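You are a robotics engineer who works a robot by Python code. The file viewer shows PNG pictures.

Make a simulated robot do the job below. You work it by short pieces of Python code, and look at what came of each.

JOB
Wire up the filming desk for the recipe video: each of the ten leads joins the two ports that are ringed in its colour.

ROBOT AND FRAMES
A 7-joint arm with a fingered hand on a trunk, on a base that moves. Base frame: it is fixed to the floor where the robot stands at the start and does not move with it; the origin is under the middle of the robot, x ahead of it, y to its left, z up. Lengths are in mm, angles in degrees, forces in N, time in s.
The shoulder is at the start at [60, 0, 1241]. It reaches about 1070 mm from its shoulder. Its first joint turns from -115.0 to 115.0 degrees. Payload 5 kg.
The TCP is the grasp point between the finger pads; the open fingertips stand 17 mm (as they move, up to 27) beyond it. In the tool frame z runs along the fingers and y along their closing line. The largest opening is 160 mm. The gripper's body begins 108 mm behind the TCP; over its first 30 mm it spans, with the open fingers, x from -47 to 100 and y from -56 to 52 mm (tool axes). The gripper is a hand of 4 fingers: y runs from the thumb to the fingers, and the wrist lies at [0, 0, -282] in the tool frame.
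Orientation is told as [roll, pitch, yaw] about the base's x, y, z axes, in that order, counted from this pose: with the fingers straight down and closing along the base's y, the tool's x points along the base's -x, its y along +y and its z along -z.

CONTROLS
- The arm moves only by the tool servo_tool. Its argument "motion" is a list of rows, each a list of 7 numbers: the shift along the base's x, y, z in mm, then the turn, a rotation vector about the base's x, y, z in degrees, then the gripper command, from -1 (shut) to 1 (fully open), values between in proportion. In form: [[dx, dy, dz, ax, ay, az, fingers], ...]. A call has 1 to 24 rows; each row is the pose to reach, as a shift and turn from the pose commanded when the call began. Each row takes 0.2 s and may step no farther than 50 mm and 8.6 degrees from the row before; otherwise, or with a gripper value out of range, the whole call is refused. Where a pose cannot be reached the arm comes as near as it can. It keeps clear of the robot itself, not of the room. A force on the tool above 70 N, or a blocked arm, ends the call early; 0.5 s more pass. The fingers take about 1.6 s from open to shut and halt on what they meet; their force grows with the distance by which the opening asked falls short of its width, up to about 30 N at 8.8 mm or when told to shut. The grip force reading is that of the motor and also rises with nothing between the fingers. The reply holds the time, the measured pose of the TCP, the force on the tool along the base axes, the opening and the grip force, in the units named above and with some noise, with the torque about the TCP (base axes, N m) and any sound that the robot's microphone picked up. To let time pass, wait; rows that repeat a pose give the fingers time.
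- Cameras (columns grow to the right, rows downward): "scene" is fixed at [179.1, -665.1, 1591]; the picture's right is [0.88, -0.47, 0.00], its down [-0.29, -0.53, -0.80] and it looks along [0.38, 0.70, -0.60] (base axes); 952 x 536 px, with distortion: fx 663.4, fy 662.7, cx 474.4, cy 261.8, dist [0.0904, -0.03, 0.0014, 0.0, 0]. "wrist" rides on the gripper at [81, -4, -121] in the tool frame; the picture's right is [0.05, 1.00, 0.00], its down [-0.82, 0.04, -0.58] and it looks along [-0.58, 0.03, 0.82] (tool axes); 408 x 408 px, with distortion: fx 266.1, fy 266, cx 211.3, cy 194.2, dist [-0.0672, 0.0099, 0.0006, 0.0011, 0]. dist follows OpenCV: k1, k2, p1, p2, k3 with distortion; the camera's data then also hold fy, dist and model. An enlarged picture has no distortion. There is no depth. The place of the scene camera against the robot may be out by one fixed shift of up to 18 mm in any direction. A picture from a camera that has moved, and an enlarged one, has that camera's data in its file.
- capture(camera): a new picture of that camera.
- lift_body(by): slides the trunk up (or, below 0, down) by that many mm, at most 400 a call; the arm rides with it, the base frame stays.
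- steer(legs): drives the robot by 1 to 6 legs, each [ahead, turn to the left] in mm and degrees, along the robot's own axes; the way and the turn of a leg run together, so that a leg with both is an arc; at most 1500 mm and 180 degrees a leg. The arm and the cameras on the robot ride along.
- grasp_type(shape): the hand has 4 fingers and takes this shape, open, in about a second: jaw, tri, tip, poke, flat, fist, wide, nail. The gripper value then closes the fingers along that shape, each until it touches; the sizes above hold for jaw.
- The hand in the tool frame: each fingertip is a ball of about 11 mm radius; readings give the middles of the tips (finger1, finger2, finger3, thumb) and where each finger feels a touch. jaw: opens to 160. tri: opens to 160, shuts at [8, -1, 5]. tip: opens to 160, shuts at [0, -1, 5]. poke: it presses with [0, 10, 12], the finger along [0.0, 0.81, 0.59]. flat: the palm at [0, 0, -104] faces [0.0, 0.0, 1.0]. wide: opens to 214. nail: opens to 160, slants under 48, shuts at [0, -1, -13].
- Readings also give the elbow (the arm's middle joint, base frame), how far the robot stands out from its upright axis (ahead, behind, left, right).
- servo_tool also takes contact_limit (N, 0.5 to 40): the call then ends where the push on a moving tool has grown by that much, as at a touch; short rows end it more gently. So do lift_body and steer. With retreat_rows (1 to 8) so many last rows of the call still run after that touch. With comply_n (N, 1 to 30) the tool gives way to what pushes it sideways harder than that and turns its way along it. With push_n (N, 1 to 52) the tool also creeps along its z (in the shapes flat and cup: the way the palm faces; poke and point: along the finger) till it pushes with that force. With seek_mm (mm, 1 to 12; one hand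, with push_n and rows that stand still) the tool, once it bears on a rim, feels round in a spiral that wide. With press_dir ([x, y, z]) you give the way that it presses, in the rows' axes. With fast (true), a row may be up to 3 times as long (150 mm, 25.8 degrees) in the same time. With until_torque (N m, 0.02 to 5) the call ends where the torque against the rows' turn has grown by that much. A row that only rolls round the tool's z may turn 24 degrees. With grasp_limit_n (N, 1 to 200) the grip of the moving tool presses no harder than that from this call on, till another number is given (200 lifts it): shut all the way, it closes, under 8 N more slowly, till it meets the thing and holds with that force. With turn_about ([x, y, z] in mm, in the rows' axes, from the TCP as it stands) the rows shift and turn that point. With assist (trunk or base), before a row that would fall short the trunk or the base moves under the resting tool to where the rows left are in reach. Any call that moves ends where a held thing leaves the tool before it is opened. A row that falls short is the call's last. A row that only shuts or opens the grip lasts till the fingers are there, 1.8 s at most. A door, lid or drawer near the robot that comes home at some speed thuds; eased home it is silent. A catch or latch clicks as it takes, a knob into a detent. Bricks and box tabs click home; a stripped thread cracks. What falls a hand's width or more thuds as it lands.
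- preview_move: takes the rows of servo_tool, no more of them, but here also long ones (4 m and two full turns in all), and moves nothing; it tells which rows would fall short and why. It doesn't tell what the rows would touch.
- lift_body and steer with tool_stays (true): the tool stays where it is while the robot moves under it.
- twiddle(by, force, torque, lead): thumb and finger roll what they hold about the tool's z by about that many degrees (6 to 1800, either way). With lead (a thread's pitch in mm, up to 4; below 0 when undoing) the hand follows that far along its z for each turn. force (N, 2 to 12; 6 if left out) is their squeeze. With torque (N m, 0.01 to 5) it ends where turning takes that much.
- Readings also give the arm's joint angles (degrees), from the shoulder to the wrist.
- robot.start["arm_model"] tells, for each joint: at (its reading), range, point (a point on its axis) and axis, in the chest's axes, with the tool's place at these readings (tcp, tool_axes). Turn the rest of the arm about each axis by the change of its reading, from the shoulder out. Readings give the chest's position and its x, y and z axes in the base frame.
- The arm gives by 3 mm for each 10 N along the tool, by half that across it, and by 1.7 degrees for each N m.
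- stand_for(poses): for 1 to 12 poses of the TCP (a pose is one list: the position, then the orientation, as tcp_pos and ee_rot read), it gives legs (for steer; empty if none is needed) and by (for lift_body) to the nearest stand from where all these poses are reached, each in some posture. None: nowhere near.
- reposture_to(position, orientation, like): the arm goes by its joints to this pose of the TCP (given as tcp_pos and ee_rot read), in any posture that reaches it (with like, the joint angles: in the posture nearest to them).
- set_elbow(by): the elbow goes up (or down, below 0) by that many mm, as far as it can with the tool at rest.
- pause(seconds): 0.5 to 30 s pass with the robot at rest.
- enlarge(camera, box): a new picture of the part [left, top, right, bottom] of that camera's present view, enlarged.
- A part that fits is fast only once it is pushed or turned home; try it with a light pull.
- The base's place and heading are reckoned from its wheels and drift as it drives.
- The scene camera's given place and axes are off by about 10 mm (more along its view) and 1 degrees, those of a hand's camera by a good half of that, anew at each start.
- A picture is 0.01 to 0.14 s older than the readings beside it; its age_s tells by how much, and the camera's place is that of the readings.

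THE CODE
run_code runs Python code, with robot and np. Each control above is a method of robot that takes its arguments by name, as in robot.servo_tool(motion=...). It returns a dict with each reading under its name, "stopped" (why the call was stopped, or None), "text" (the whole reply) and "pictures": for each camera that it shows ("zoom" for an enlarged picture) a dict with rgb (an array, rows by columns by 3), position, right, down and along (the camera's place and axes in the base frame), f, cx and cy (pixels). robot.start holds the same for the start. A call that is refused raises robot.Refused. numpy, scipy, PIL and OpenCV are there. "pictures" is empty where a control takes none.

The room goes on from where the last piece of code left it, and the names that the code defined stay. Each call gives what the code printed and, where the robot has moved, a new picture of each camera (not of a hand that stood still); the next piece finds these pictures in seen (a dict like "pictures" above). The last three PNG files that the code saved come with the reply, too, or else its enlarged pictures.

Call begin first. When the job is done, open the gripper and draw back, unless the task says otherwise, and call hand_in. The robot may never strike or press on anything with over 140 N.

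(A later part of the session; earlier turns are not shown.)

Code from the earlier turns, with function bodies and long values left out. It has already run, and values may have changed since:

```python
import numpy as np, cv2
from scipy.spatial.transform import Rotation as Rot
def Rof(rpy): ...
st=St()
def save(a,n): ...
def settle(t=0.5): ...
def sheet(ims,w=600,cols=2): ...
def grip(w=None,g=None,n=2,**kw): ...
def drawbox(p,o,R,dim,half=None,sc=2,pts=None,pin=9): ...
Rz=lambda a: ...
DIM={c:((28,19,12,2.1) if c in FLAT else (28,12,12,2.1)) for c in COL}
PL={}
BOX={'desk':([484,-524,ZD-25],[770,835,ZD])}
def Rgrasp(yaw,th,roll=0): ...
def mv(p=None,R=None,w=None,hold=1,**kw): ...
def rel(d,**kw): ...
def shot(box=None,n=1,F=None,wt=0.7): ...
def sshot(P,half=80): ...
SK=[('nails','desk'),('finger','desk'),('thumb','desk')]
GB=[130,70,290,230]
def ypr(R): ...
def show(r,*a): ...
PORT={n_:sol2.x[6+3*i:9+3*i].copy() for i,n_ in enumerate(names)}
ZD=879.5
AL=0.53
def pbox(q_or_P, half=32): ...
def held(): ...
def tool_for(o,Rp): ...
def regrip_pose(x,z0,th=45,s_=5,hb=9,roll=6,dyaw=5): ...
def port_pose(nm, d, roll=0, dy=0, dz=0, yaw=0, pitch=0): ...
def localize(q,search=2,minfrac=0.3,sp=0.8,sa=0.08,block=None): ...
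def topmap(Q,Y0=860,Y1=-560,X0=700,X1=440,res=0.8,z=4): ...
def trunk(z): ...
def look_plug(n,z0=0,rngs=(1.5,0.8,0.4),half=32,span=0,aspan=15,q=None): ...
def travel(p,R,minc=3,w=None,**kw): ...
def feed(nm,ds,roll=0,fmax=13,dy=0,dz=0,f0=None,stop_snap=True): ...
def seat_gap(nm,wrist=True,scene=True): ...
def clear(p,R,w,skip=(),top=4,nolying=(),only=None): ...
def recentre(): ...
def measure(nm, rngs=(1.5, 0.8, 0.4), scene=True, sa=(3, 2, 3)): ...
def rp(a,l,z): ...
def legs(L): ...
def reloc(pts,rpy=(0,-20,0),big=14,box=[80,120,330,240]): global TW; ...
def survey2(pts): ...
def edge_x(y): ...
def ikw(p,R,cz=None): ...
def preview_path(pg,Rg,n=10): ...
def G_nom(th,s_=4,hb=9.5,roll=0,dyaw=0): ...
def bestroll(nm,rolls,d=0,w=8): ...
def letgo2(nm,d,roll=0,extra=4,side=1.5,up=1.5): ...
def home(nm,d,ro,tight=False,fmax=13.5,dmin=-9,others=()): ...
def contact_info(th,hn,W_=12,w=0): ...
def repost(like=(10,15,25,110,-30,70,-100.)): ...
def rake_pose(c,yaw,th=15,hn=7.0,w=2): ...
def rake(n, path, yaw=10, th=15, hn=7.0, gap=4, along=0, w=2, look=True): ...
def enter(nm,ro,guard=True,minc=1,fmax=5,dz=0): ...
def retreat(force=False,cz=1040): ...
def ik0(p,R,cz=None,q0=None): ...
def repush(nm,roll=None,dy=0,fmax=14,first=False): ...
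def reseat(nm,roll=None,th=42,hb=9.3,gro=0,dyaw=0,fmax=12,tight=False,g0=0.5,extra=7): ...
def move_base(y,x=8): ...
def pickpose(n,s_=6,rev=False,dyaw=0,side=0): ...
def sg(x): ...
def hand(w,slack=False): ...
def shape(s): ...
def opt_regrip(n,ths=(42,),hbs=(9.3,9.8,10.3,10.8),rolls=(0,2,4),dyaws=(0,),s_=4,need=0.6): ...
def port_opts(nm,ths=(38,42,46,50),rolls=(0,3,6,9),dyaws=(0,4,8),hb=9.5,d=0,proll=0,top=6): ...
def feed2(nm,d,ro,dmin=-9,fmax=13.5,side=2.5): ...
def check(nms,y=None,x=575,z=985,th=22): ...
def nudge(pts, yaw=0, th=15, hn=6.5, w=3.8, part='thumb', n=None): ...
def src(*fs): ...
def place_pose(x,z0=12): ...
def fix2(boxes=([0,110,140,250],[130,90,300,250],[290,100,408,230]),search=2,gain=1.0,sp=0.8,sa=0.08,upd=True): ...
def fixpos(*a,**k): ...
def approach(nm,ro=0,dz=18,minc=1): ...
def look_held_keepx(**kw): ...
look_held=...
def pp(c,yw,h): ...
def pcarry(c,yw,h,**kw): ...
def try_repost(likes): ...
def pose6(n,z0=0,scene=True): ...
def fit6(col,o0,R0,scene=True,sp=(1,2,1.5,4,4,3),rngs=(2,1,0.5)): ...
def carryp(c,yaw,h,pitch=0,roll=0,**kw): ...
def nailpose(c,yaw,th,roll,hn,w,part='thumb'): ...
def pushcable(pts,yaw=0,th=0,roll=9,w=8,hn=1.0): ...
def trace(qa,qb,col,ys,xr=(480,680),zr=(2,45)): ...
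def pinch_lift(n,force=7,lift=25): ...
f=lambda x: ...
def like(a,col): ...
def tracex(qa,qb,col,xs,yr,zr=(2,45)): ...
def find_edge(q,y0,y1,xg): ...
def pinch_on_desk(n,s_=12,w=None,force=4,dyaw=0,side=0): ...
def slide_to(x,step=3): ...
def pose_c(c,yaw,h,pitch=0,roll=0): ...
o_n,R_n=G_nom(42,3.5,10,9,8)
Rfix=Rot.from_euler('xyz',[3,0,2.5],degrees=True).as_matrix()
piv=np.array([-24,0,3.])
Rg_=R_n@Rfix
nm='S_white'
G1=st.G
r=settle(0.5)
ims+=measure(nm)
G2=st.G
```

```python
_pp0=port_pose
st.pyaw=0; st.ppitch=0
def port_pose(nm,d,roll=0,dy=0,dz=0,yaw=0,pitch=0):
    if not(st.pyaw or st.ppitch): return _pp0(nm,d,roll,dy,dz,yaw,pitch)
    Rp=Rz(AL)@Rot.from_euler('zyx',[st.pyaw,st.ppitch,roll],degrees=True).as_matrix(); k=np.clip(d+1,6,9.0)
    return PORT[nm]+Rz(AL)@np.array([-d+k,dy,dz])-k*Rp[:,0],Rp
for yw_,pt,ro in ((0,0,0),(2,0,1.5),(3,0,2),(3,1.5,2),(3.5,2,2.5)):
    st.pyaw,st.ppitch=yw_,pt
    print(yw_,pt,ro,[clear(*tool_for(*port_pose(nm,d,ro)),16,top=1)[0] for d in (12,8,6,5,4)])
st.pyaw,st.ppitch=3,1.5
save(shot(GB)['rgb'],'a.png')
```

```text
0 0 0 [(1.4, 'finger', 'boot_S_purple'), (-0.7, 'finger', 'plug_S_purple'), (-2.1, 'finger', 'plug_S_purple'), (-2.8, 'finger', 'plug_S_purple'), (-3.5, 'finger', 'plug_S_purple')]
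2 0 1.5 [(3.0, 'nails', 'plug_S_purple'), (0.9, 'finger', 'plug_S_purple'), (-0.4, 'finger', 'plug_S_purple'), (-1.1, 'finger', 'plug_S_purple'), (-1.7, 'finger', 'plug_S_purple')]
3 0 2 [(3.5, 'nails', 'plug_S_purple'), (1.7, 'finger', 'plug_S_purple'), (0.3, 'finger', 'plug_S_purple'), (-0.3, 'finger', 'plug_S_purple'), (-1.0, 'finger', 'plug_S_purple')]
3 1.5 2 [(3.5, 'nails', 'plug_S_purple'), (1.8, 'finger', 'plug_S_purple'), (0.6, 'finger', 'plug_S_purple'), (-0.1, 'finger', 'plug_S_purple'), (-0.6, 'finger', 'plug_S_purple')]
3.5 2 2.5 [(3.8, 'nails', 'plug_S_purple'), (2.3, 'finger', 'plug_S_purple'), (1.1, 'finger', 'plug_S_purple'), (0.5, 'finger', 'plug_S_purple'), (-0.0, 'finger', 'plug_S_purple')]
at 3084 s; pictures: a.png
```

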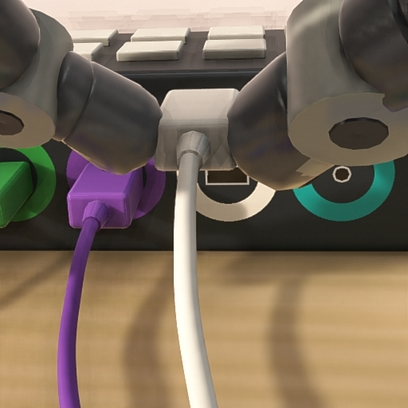

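```python
ro=2; st.pyaw,st.ppitch=3,1.0
r=travel(*tool_for(*port_pose(nm,23,ro,dz=12)),guard=False,step=8); fixpos()
r=travel(*tool_for(*port_pose(nm,15,ro)),step=5,guard=False,minc=1); fixpos()
r=mv(*tool_for(*port_pose(nm,13,ro)),step=3,hold=2); fixpos()
r=mv(*tool_for(*port_pose(nm,11.5,ro)),hold=2); fixpos(); print(r['joint angles'],r['mean force'])
z=localize(sshot(PORT[nm]+[-8,0,0],22),search=2,minfrac=0.3,sp=0.8)[0]; o,Rp=held(); print(o-PORT[nm],ypr(Rp))
q=shot(pbox(o+Rp@[-14,0,0],24),wt=1.0)
save(sheet([drawbox(z,o,Rp,DIM['white'],sc=700,half=int(22*z['f']/np.linalg.norm(o-z['position'])),pin=9),drawbox(q,o,Rp,DIM['white'],sc=700,half=int(20*q['f']/np.linalg.norm(o-q['position'])),pin=9)],700,2),'a.png')
```

```text
fix2 [-1.19 -0.6   0.39] [0.   0.13 0.01] [('B_orange', 0.74), ('S_brown', 0.53), ('S_blue', 0.6)]
fix2 [ 0.04  0.76 -0.09] [-0.21 -0.15  0.04] [('B_orange', 0.61), ('S_white', 0.45), ('S_brown', 0.36), ('S_blue', 0.59)]
fix2 [ 0.23 -0.12 -0.2 ] [-0.2  -0.19  0.01] [('B_orange', 0.61), ('S_white', 0.43), ('S_brown', 0.36), ('S_blue', 0.6)]
fix2 [-0.42 -0.62  0.56] [-0.02  0.29 -0.01] [('B_orange', 0.61), ('S_white', 0.45), ('S_brown', 0.34), ('S_blue', 0.57)]
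[5.3, 13.4, 38.5, 113.1, -56.3, 30.7, -30.1] [0.3, -0.72, -0.44]
[-11.92  -1.24   0.61] [2.04 1.09 3.57]
at 3089 s; pictures: scene, wrist, a.png
```

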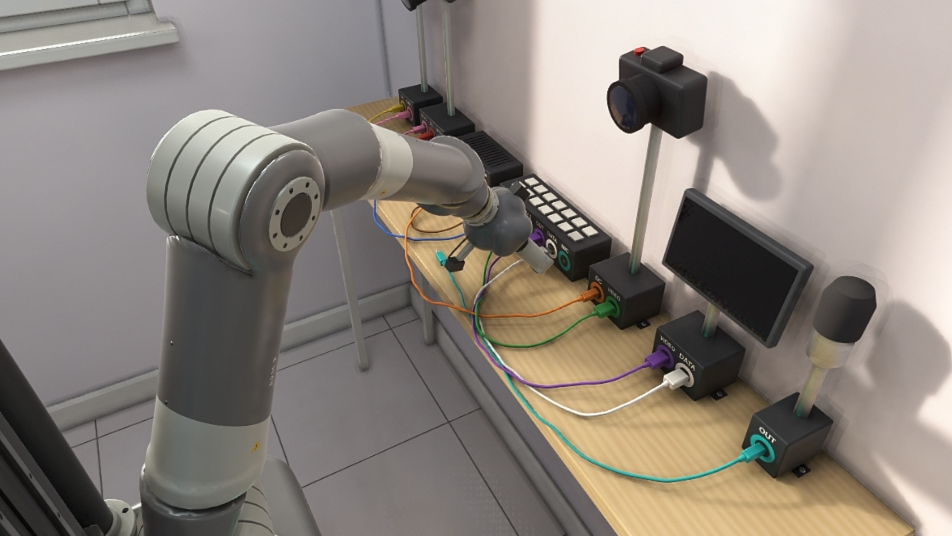

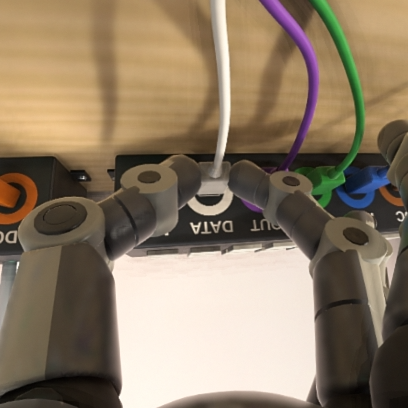

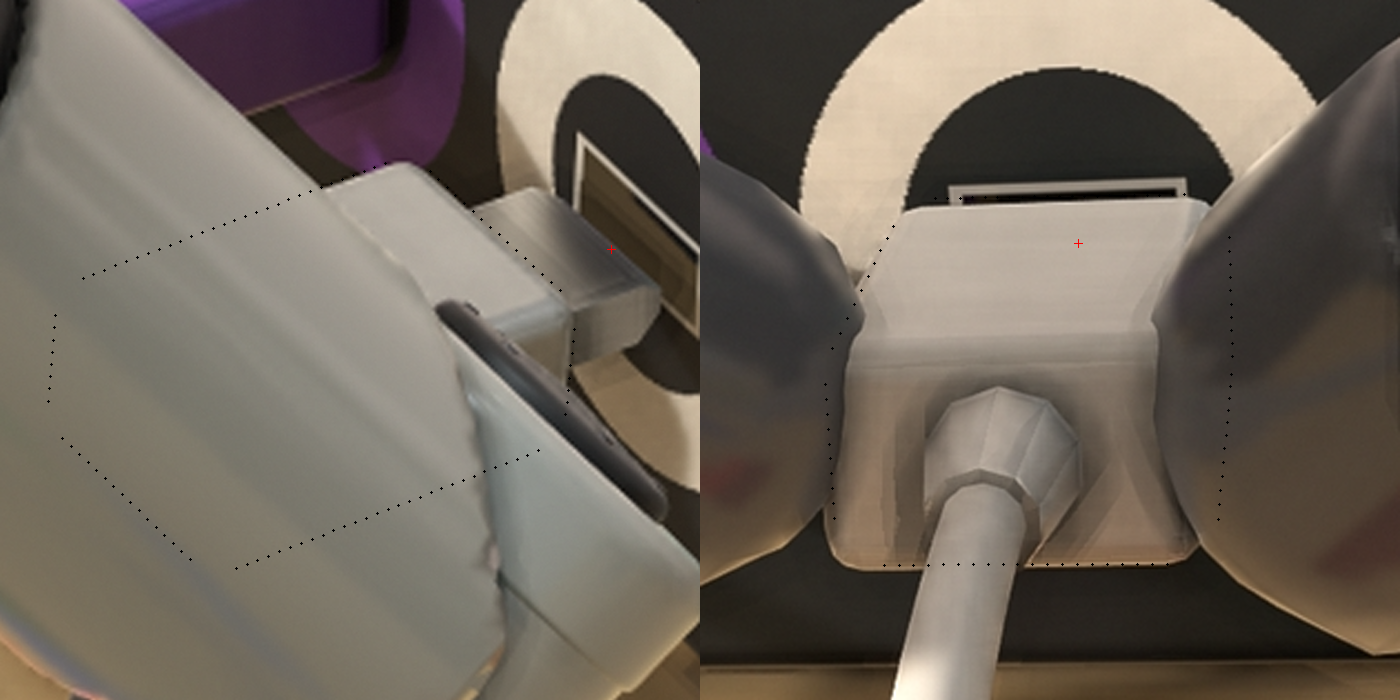

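```python
r=mv(*tool_for(*port_pose(nm,10.5,ro)),hold=2); fixpos()
d=feed(nm,[9.5,8.5,7.5,6.5,5.5],ro,fmax=5)
save(sheet([sshot(PORT[nm],25)['rgb'],shot(GB)['rgb']],700,2),'a.png')
```

```text
fix2 [ 0.03  0.16 -0.55] [0.33 0.05 0.01] [('B_orange', 0.55), ('S_white', 0.44), ('S_brown', 0.31), ('S_blue', 0.57)]
9.5 [-0.2 -0.2 -0.4] w 16.2 gf 14.1 idle False False [94.4, 4.8]
8.5 [-0.4  0.5  0.2] w 16.2 gf 14.0 idle False False [94.4, 4.8]
7.5 [-1.7 -0.1  0.2] w 16.3 gf 13.9 idle False False [94.4, 4.8]
6.5 [-2.7 -0.3  0.1] w 16.3 gf 14.8 idle False False [94.4, 4.8]
5.5 [-3.8  0.   0.5] w 16.3 gf 13.6 idle False False [94.4, 4.8]
at 3094 s; pictures: scene, wrist, a.png
```

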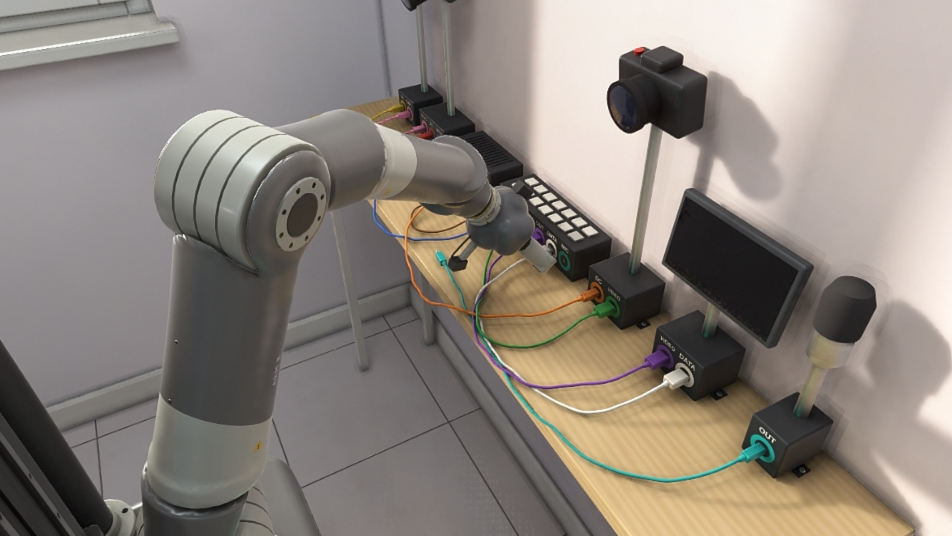

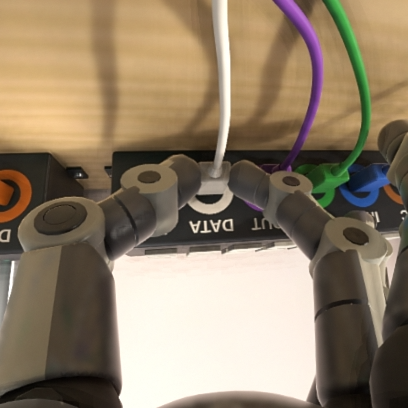

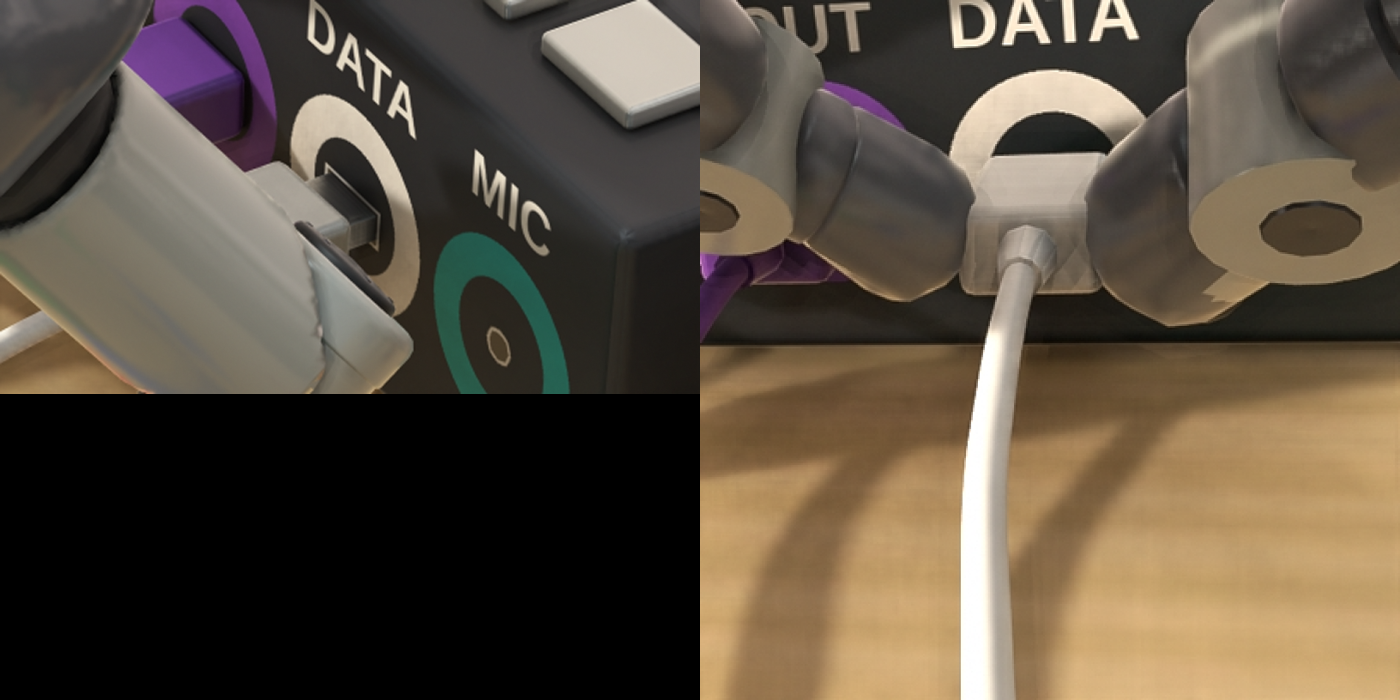

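```python
d=feed2(nm,5.5,ro,dmin=0.5,fmax=11,side=2.8)
save(sheet([sshot(PORT[nm],25)['rgb'],shot(GB)['rgb']],700,2),'a.png')
```

```text
feed 4.5:-6/-0.2/0.6 3.5:-6/-0.2/0.5 2.5:-8/-1.3/1.0 1.5:-9/-1.7/2.1 0.5:-10/-2.0/1.8 w 16.4 13.8 None [None, [-0.3, 13.0, 4.9], None, [-0.1, -10.5, 4.3]]
at 3098 s; pictures: scene, wrist, a.png
```

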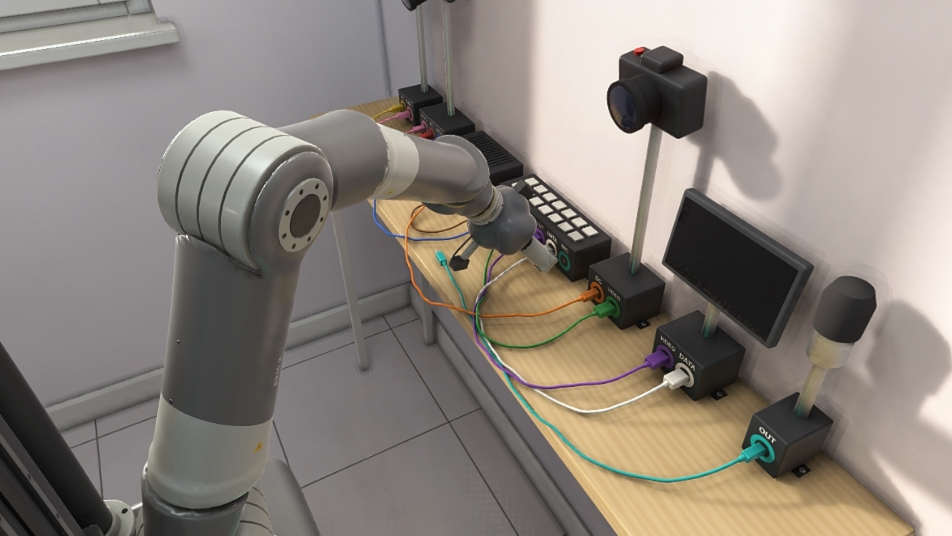

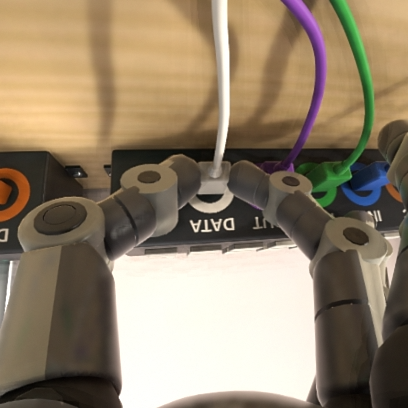

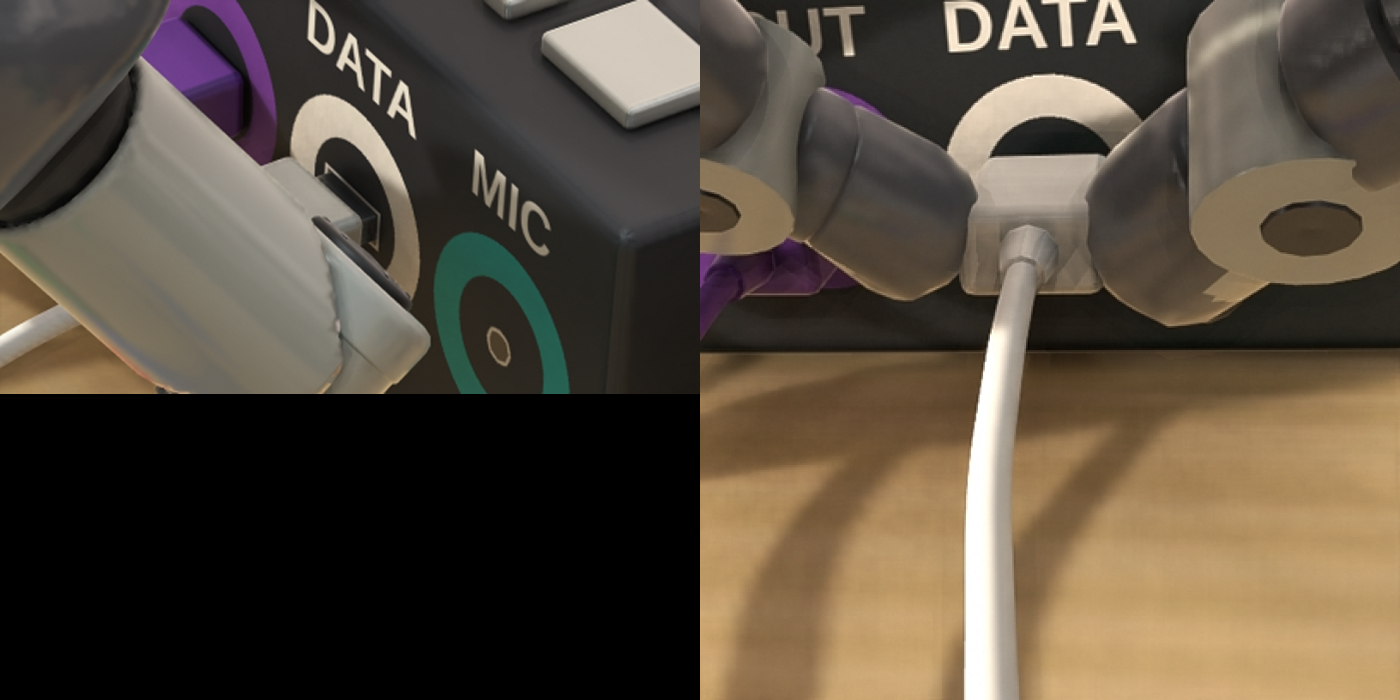

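```python
letgo2(nm,d,ro,extra=3,side=-2.0); st.pyaw=st.ppitch=0; st.roll[nm]=0
r=rel([-8,0,18]); r=grip(30); st.w=30
x,ims=seat_gap(nm); ims+=seat_gap('S_purple')[1]
save(sheet(ims+[sshot(PORT[nm],25)['rgb']],380,5),'a.png')
```

```text
unloaded at 5.2 [-1.37, -0.62, 0.25]
open [-0.39, -1.61, 0.28] [None, [-0.3, 30.0, 8.5], None, None] 23.8
gap S_white [ 4.86 -0.39  0.34  1.76  0.32  3.88] 174 196
gap S_purple [ 0.07  0.03  0.03  1.23 -1.2  -1.01] 146 188
at 3106 s; pictures: scene, wrist, a.png
```

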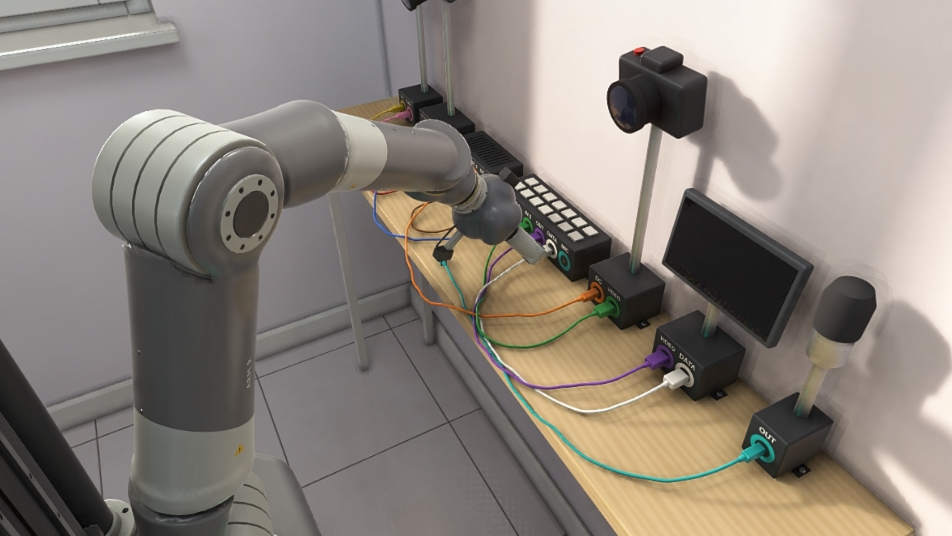

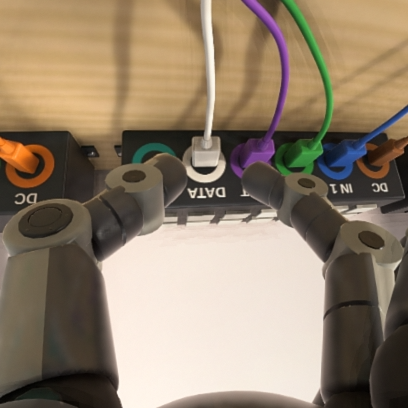

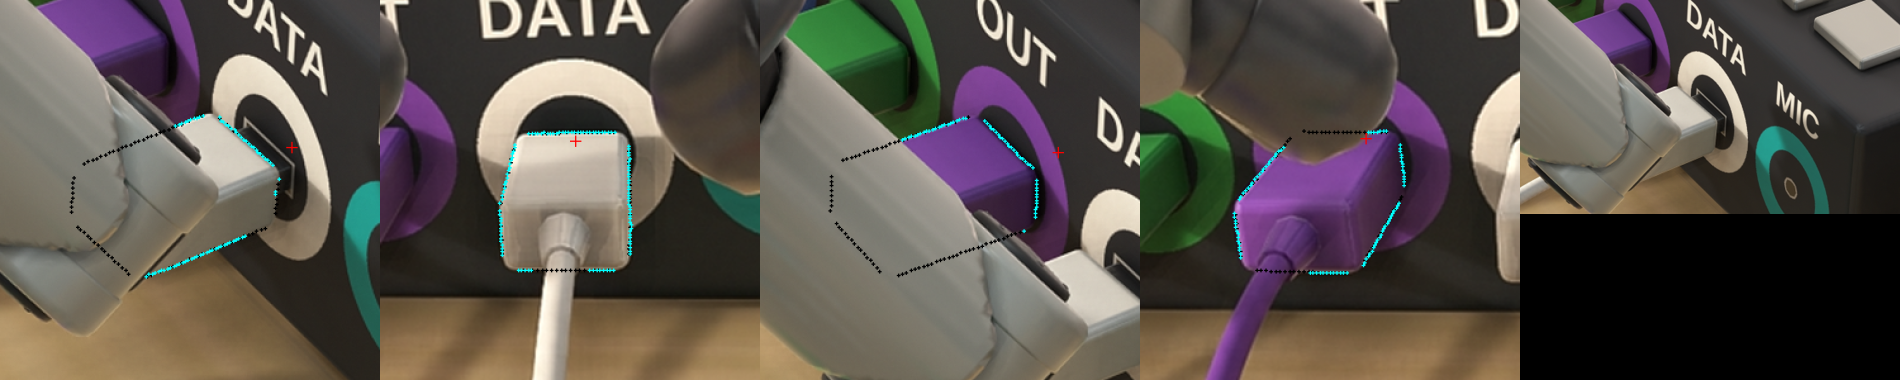

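```python
ims=repush('S_white',8,-0.7)
ims+=seat_gap('S_purple')[1]
save(sheet(ims,380,4),'a.png'); print(st.heard)
```

```text
[(2.9, 'finger', 'plug_S_purple'), (3.8, 'finger', 'boot_S_purple'), (6.4, 'nails', 'plug_S_purple')]
fix2 [-0.19  0.51 -0.57] [-0.13  0.07 -0.16] [('B_orange', 0.83), ('S_green', 0.46), ('S_purple', 0.55), ('S_white', 0.59), ('S_teal', 0.55), ('S_brown', 0.7), ('S_blue', 0.68), ('S_green', 0.39)]
at push w 18.9 gf 0.0 F [0.06, -0.37, -0.33] tips [0.2, 18.7, 6.1] [-0.1, -22.4, 4.0] [29.5, 124.0, -13.9] touch None 
HEARD snap
push 14:-2/-0/-0 w7 13:-3/-0/0 w8 12:-5/-0/-0 w6 11:-6/-1/-0 w8 10:-7/-0/-0 w6 9:-9/-1/-0 w6 8:-10/-1/-0 w7 7:-9/-1/-0 w8 6:-9/-1/-0 w7 5:-9/-1/-1 w6 4:-10/-2/-1 w9 3:-13/-1/-0 w7 2:-14/-1/-0 w8 1:-16/-2/0 w6
gap S_white [-0.02  0.18  0.14  2.03 -0.36 -0.2 ] 193 220
gap S_purple [ 0.    0.06  0.02  0.91 -1.19 -0.97] 209 250
snap
at 3134 s; pictures: scene, wrist, a.png
```

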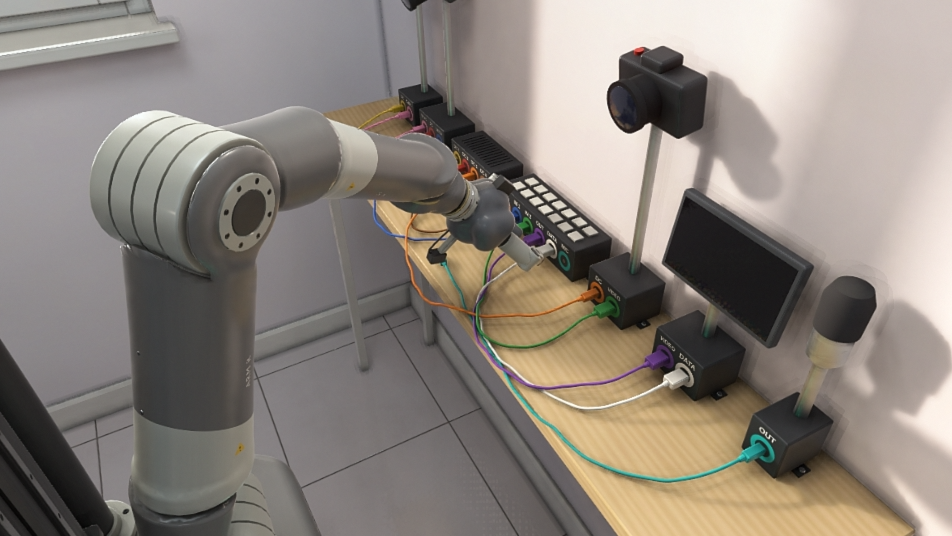

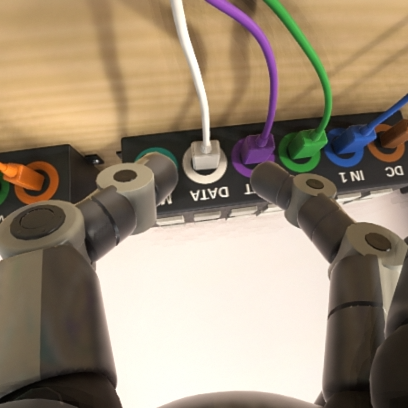

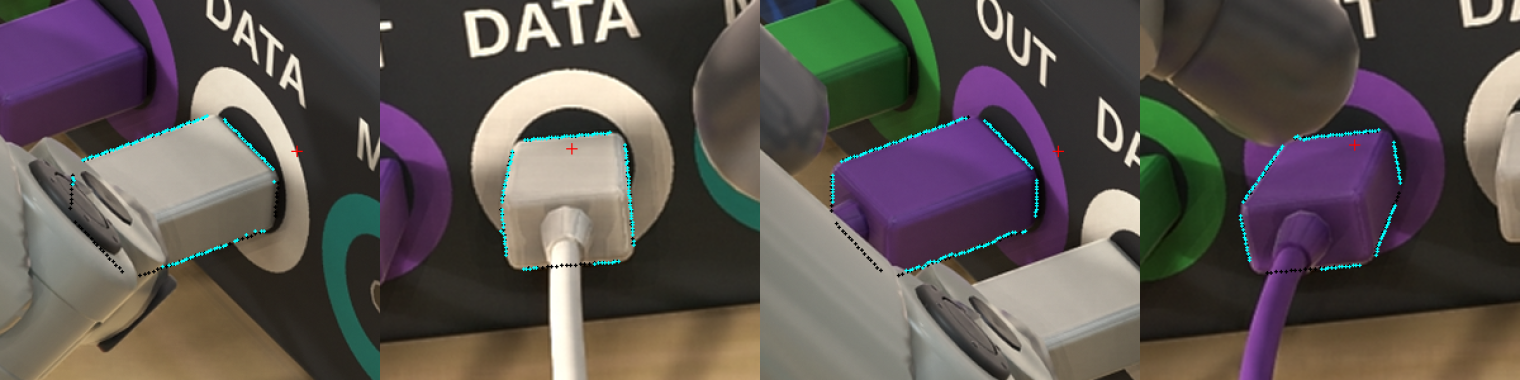

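```python
r=travel([575,70,1020],Rof([0,-22,0]),w=40,guard=False); trunk(1020)
Q=survey2([[500,-60,1100],[500,130,1100]])
m=topmap(Q,300,-200,X1=400,res=0.4)
r=travel([510,140,1000],Rgrasp(60,0,0),w=60); r=travel([510,150,950],Rgrasp(85,0,0),w=60); print(r['joint angles'])
PL['teal+'],i2=look_plug('teal+',span=8,aspan=15)
q1=shot(pbox([485,150,880],70)); z1=sshot(np.array([485,150,880.]),70)
print(find_edge(q1,110,200,487))
save(m,'a.png'); save(sheet([q1['rgb'],z1['rgb'],i2['im']],520,3),'b.png')
```

```text
[2.7, 36.8, 58.7, 89.0, -55.5, 87.3, -137.3]
look teal+ [519.75 161.83  84.56] d [ 1.04 -1.16 -2.4 ] 109 112 0.9708946943283081
[(110, np.float64(489.2), 35), (125, np.float64(489.0), 40), (140, np.float64(488.9), 41), (155, np.float64(488.8), 40), (170, np.float64(488.7), 39), (185, np.float64(488.6), 38), (200, np.float64(488.4), 38)]
at 3146 s; pictures: scene, wrist, a.png, b.png
```

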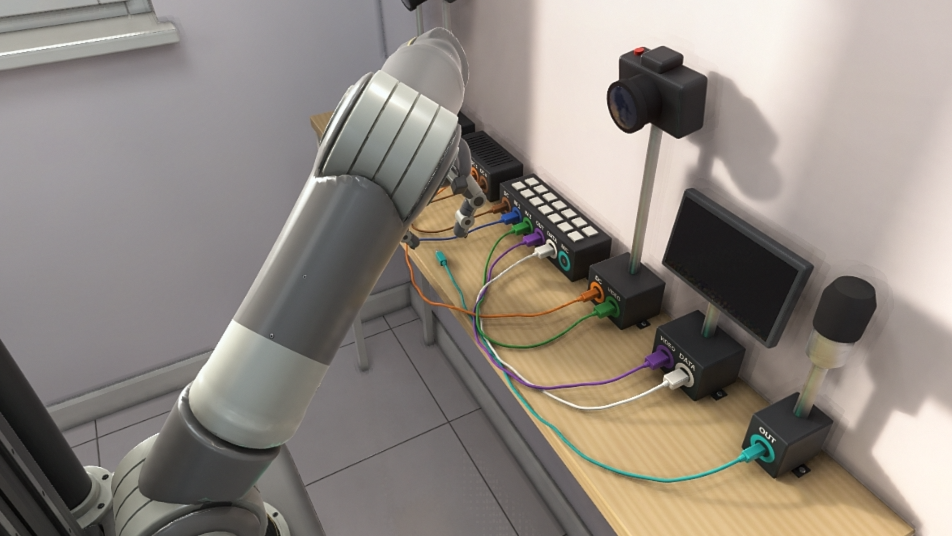

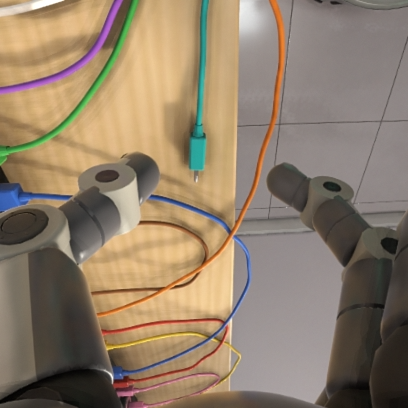

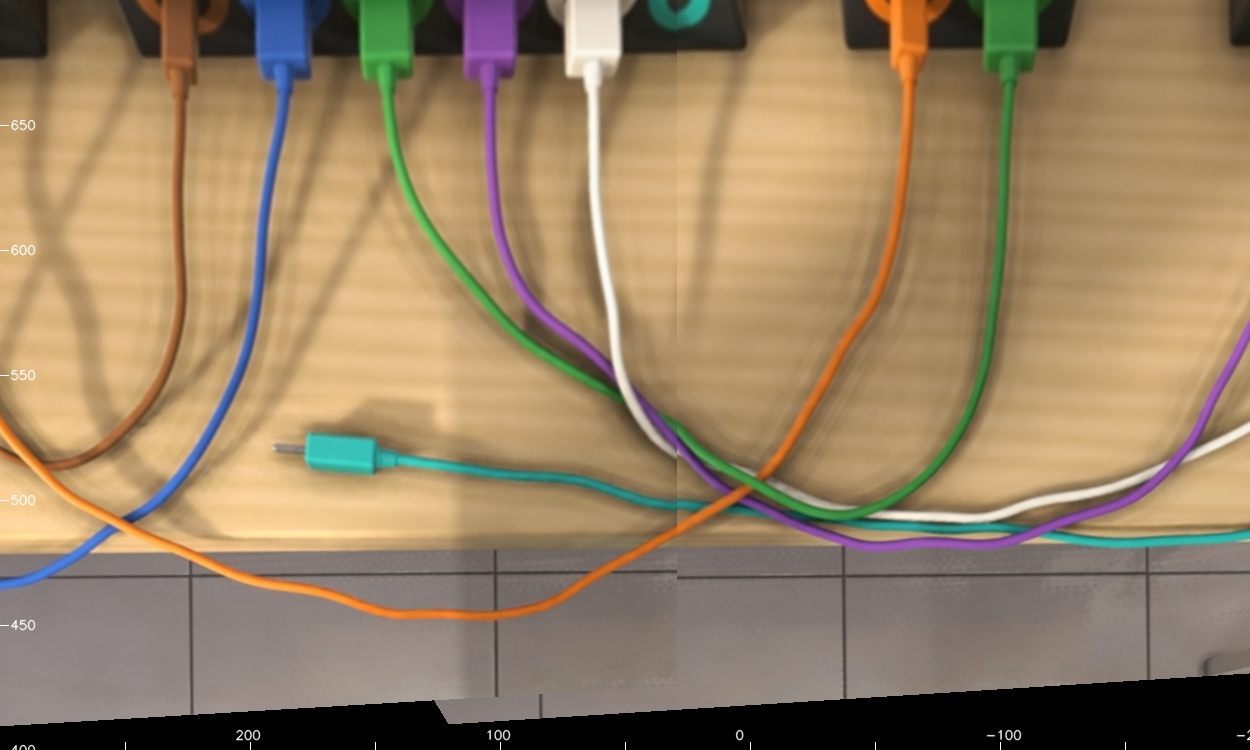

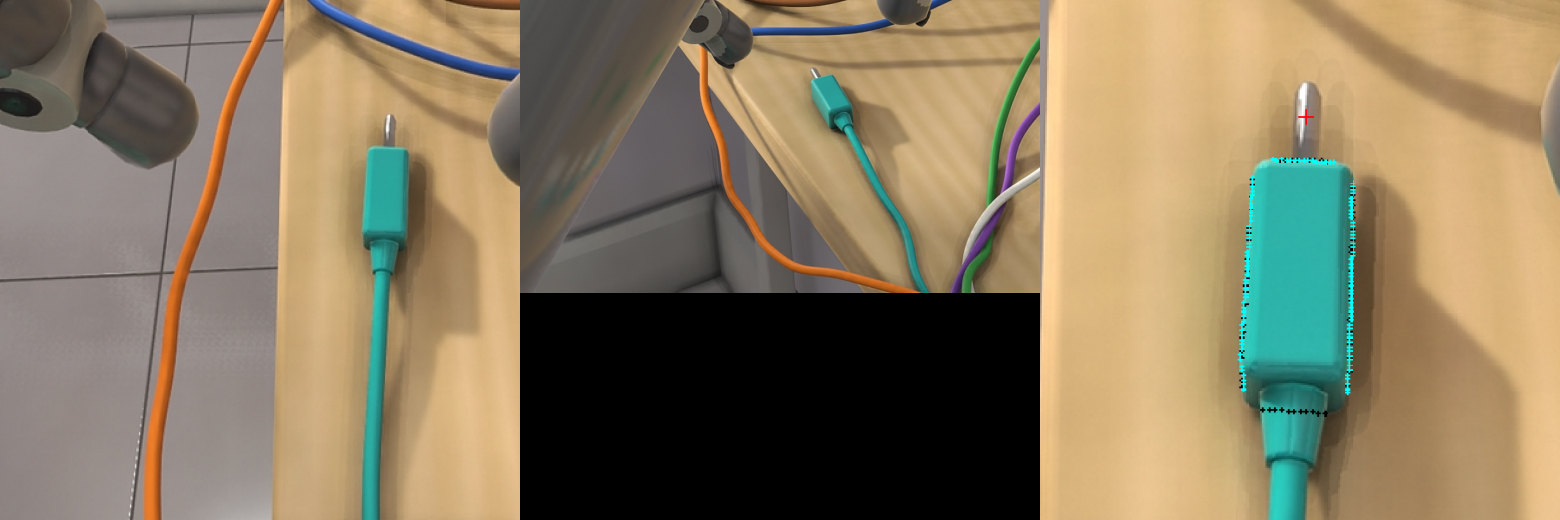

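```python
pg,Rg=pickpose('teal+',12); r=travel(pg+[0,0,35],Rg,w=20)
ims=pinch_on_desk('teal+',12,w=20)
r=slide_to([506,162,88]); r=slide_to([498,162,91.5]); ims+=look_held(span=3,sp=(1,2,0.5),sa=(5,1,5))['im']
q=shot(pbox([490,135,ZD],35)); E=find_edge(q,112,140,486); print(E); o,Rp=held(); print(o-14*Rp[:,0],ypr(Rp))
save(sheet(ims+[q['rgb'],shot(GB)['rgb']],450,4),'a.png')
```

```text
look teal+ [518.9  162.69  84.63] d [-0.85  0.86  0.07] 110 113 0.9709490537643433
down -0.2 w 19.9 gf 0.1 F [0.01, -0.5, 1.89] tips [0.0, 19.9, 6.0] [0.6, -23.3, 4.1] [29.4, 124.9, -15.3] touch [None, None, None, [-0.8, -25.8, 18.7]] 
shut w 11.6 gf 4.3 F [-0.32, 0.0, 0.23] tips [0.1, 13.6, 5.0] [-0.2, -18.1, 3.2] [29.8, 105.8, -0.9] touch [None, [-0.2, 5.0, 7.7], None, [-0.4, -7.0, 7.5]] 
held d [ 0.11 -0.09  0.09] [ 0.79 -0.06 -0.59] 65 73 sd [0.1 0.5 1.  1.  0.4]
slid w 11.5 gf 4.0 F [0.23, 0.26, -0.18] tips [0.1, 13.6, 5.0] [-0.2, -18.1, 3.2] [29.8, 105.8, -0.9] touch [None, [-0.9, 5.6, 6.9], None, [0.2, -7.6, 7.0]] 
slid w 11.5 gf 3.9 F [-0.67, 0.45, 0.28] tips [0.1, 13.6, 5.0] [-0.2, -18.1, 3.2] [29.8, 105.8, -0.9] touch [None, [0.2, 5.9, 7.1], None, [-0.4, -7.5, 6.5]] 
held d [-0.26 -0.23  0.2 ] [-0.99 -0.21  0.06] 62 73 sd [0.1 0.5 1.  1.  0.4]
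[(112, np.float64(488.6), 45), (117, np.float64(488.6), 47), (121, np.float64(488.5), 48), (126, np.float64(488.5), 47), (131, np.float64(488.4), 49), (135, np.float64(488.4), 46), (140, np.float64(488.4), 30)]
[498.18 161.65 885.82] [-0.14 -0.33 91.63]
at 3159 s; pictures: scene, wrist, a.png
```

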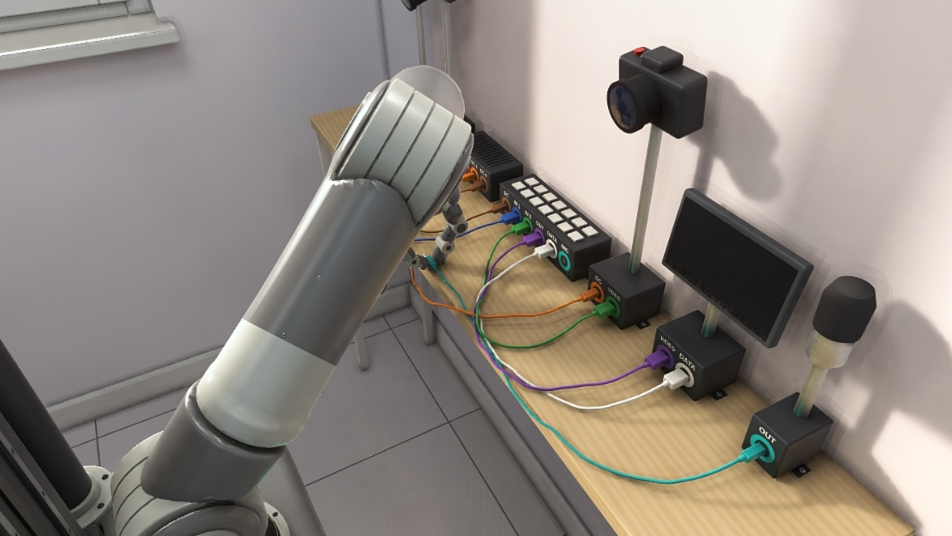

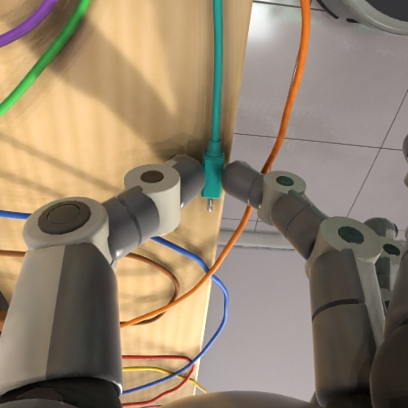

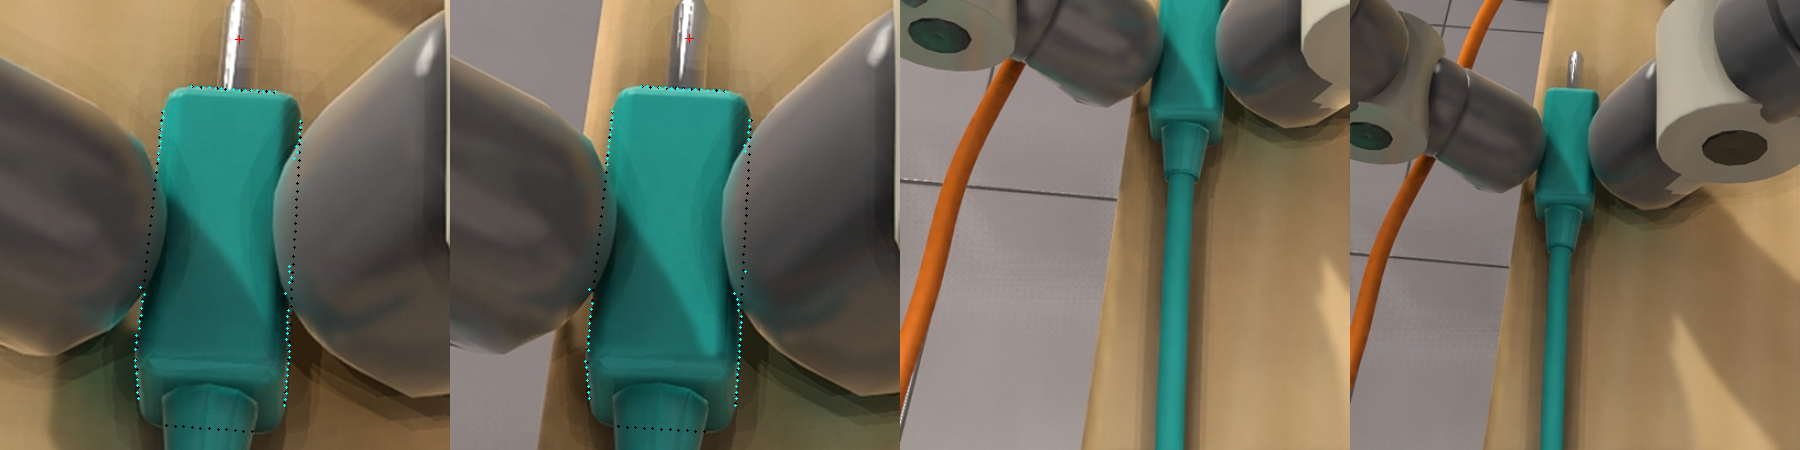

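```python
r=slide_to([493.9,162,91.3],step=1.5); r=rel([0,0,-0.3],hold=2)
r=grip(14); r=grip(20); st.w=20; r=settle(0.6); st.slack=False; PL['teal+']=np.array([493.9,162,91.3])
r=rel([0,0,20],step=5)
PL['teal+'],info=look_plug('teal+',span=3,aspan=8); q=shot(pbox([490,150,ZD],45)); print(find_edge(q,112,135,484))
BOX['desk']=([488.9,-524,854.5],[770,835,879.5]); st.slack=True
for th_,hb,ro in((46,11.1,-15),(44,11.1,-15),(46,11.5,-15),(46,11.1,-18),(46,10.7,-18),(46,11.1,-20)):
    P=regrip_pose(PL['teal+'],0,th_,4,hb,ro,0); print(th_,hb,ro,[clear(*P,ww,nolying=['teal+'],top=2) for ww in (8,20)])
P=regrip_pose(PL['teal+'],0,46,4,11.1,-15,0); print(clear(*P,20,SK,nolying=['teal+'],top=4)); st.slack=False
for cz in (950,1020): print(ik0(*P,cz,[30,45,69,100,-14,58,-150]))
print(preview_path(P[0]+[0,0,50],P[1])[:150])
save(sheet([q['rgb'],info['im']],600,2),'a.png')
```

```text
slid w 11.4 gf 4.1 F [0.01, 0.36, 0.16] tips [0.1, 13.6, 5.0] [-0.2, -18.1, 3.2] [29.8, 105.8, -0.9] touch [None, [0.3, 4.7, 8.1], None, [-0.1, -7.0, 6.3]] 
look teal+ [494.2  162.37  91.22] d [ 0.3   0.37 -0.08] 110 112 0.9811156392097473
[(112, np.float64(488.0), 43), (116, np.float64(487.9), 45), (120, np.float64(487.9), 45), (124, np.float64(487.8), 48), (127, np.float64(487.8), 50), (131, np.float64(487.8), 49), (135, np.float64(487.7), 52)]
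46 11.1 -15 [[(0.7, 'nails', 'desk'), (1.5, 'finger', 'desk')], [(2.0, 'nails', 'desk'), (4.9, 'thumb', 'desk')]]
44 11.1 -15 [[(0.6, 'nails', 'desk'), (1.5, 'finger', 'desk')], [(1.9, 'nails', 'desk'), (5.0, 'thumb', 'desk')]]
46 11.5 -15 [[(1.1, 'nails', 'desk'), (1.8, 'finger', 'desk')], [(2.4, 'nails', 'desk'), (5.3, 'thumb', 'desk')]]
46 11.1 -18 [[(0.9, 'finger', 'desk'), (1.9, 'nails', 'desk')], [(3.5, 'nails', 'desk'), (5.2, 'finger', 'desk')]]
46 10.7 -18 [[(0.7, 'finger', 'desk'), (1.5, 'nails', 'desk')], [(3.1, 'nails', 'desk'), (5.1, 'finger', 'desk')]]
46 11.1 -20 [[(0.5, 'finger', 'desk'), (2.7, 'nails', 'desk')], [(4.5, 'nails', 'desk'), (4.8, 'finger', 'desk')]]
[(21.2, 'cam', 'desk'), (56.0, 'idleRs', 'desk'), (61.9, 'idleR', 'desk'), (68.7, 'body', 'desk')]
([48, 34, 83, 125, 0, 19, -168], np.float64(0.0))
([40, 40, 73, 128, -1, 9, -168], np.float64(0.0))
every row is in reach
at 3164 s; pictures: scene, wrist, a.png
```

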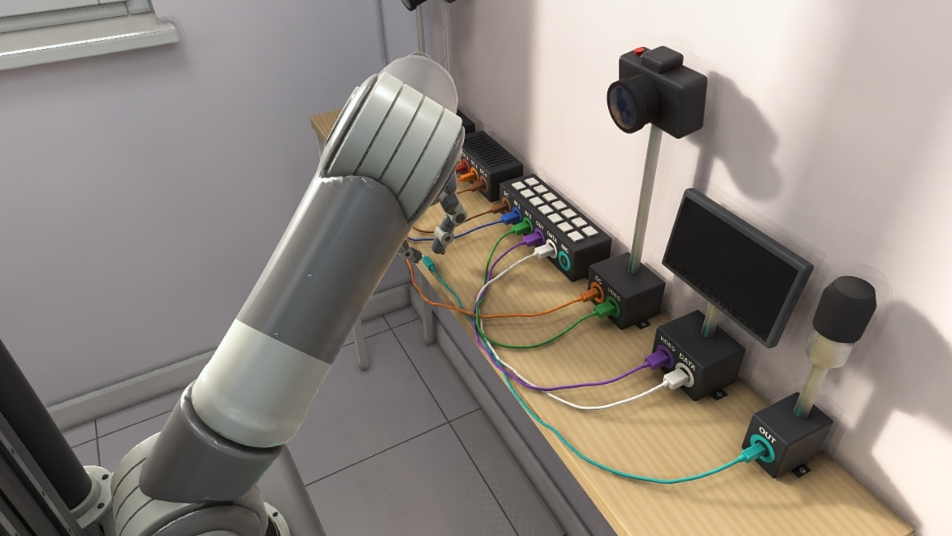

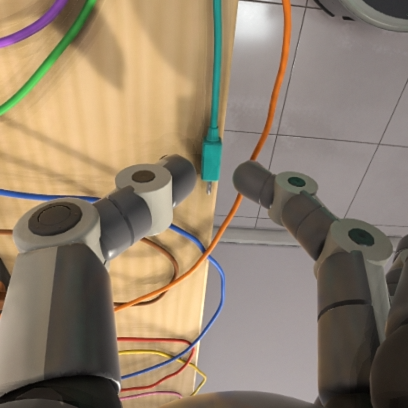

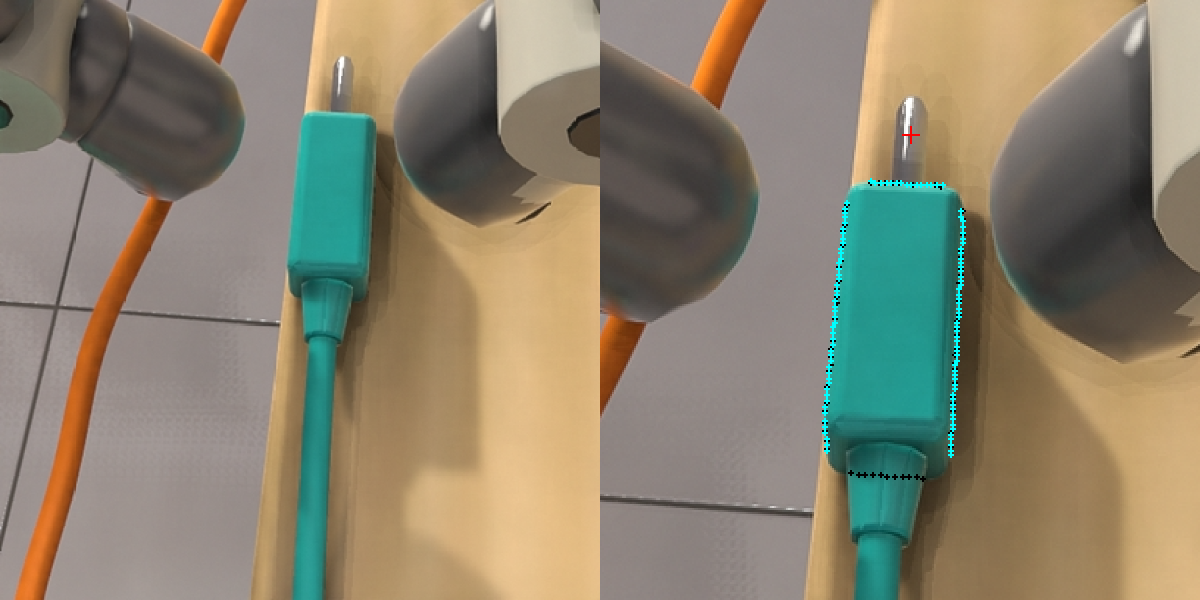

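```python
r=rel([0,-5,30],step=8); trunk(920)
P=regrip_pose(PL['teal+'],0,44,4,11.1,-16,0); print(preview_path(P[0]+[0,0,50],P[1])[:150])
r=travel(P[0]+[0,0,50],P[1],w=20); print(r['joint angles']); print(preview_path(*P)[:150])
r=mv(P[0]+[0,0,22],P[1],step=6)
save(sheet([shot(GB)['rgb'],shot([0,0,408,408])['rgb']],600,2),'a.png')
```

```text
every row is in reach
[54.5, 37.4, 98.9, 119.5, -27.7, 33.4, -145.3]
every row is in reach
at 3172 s; pictures: scene, wrist, a.png
```

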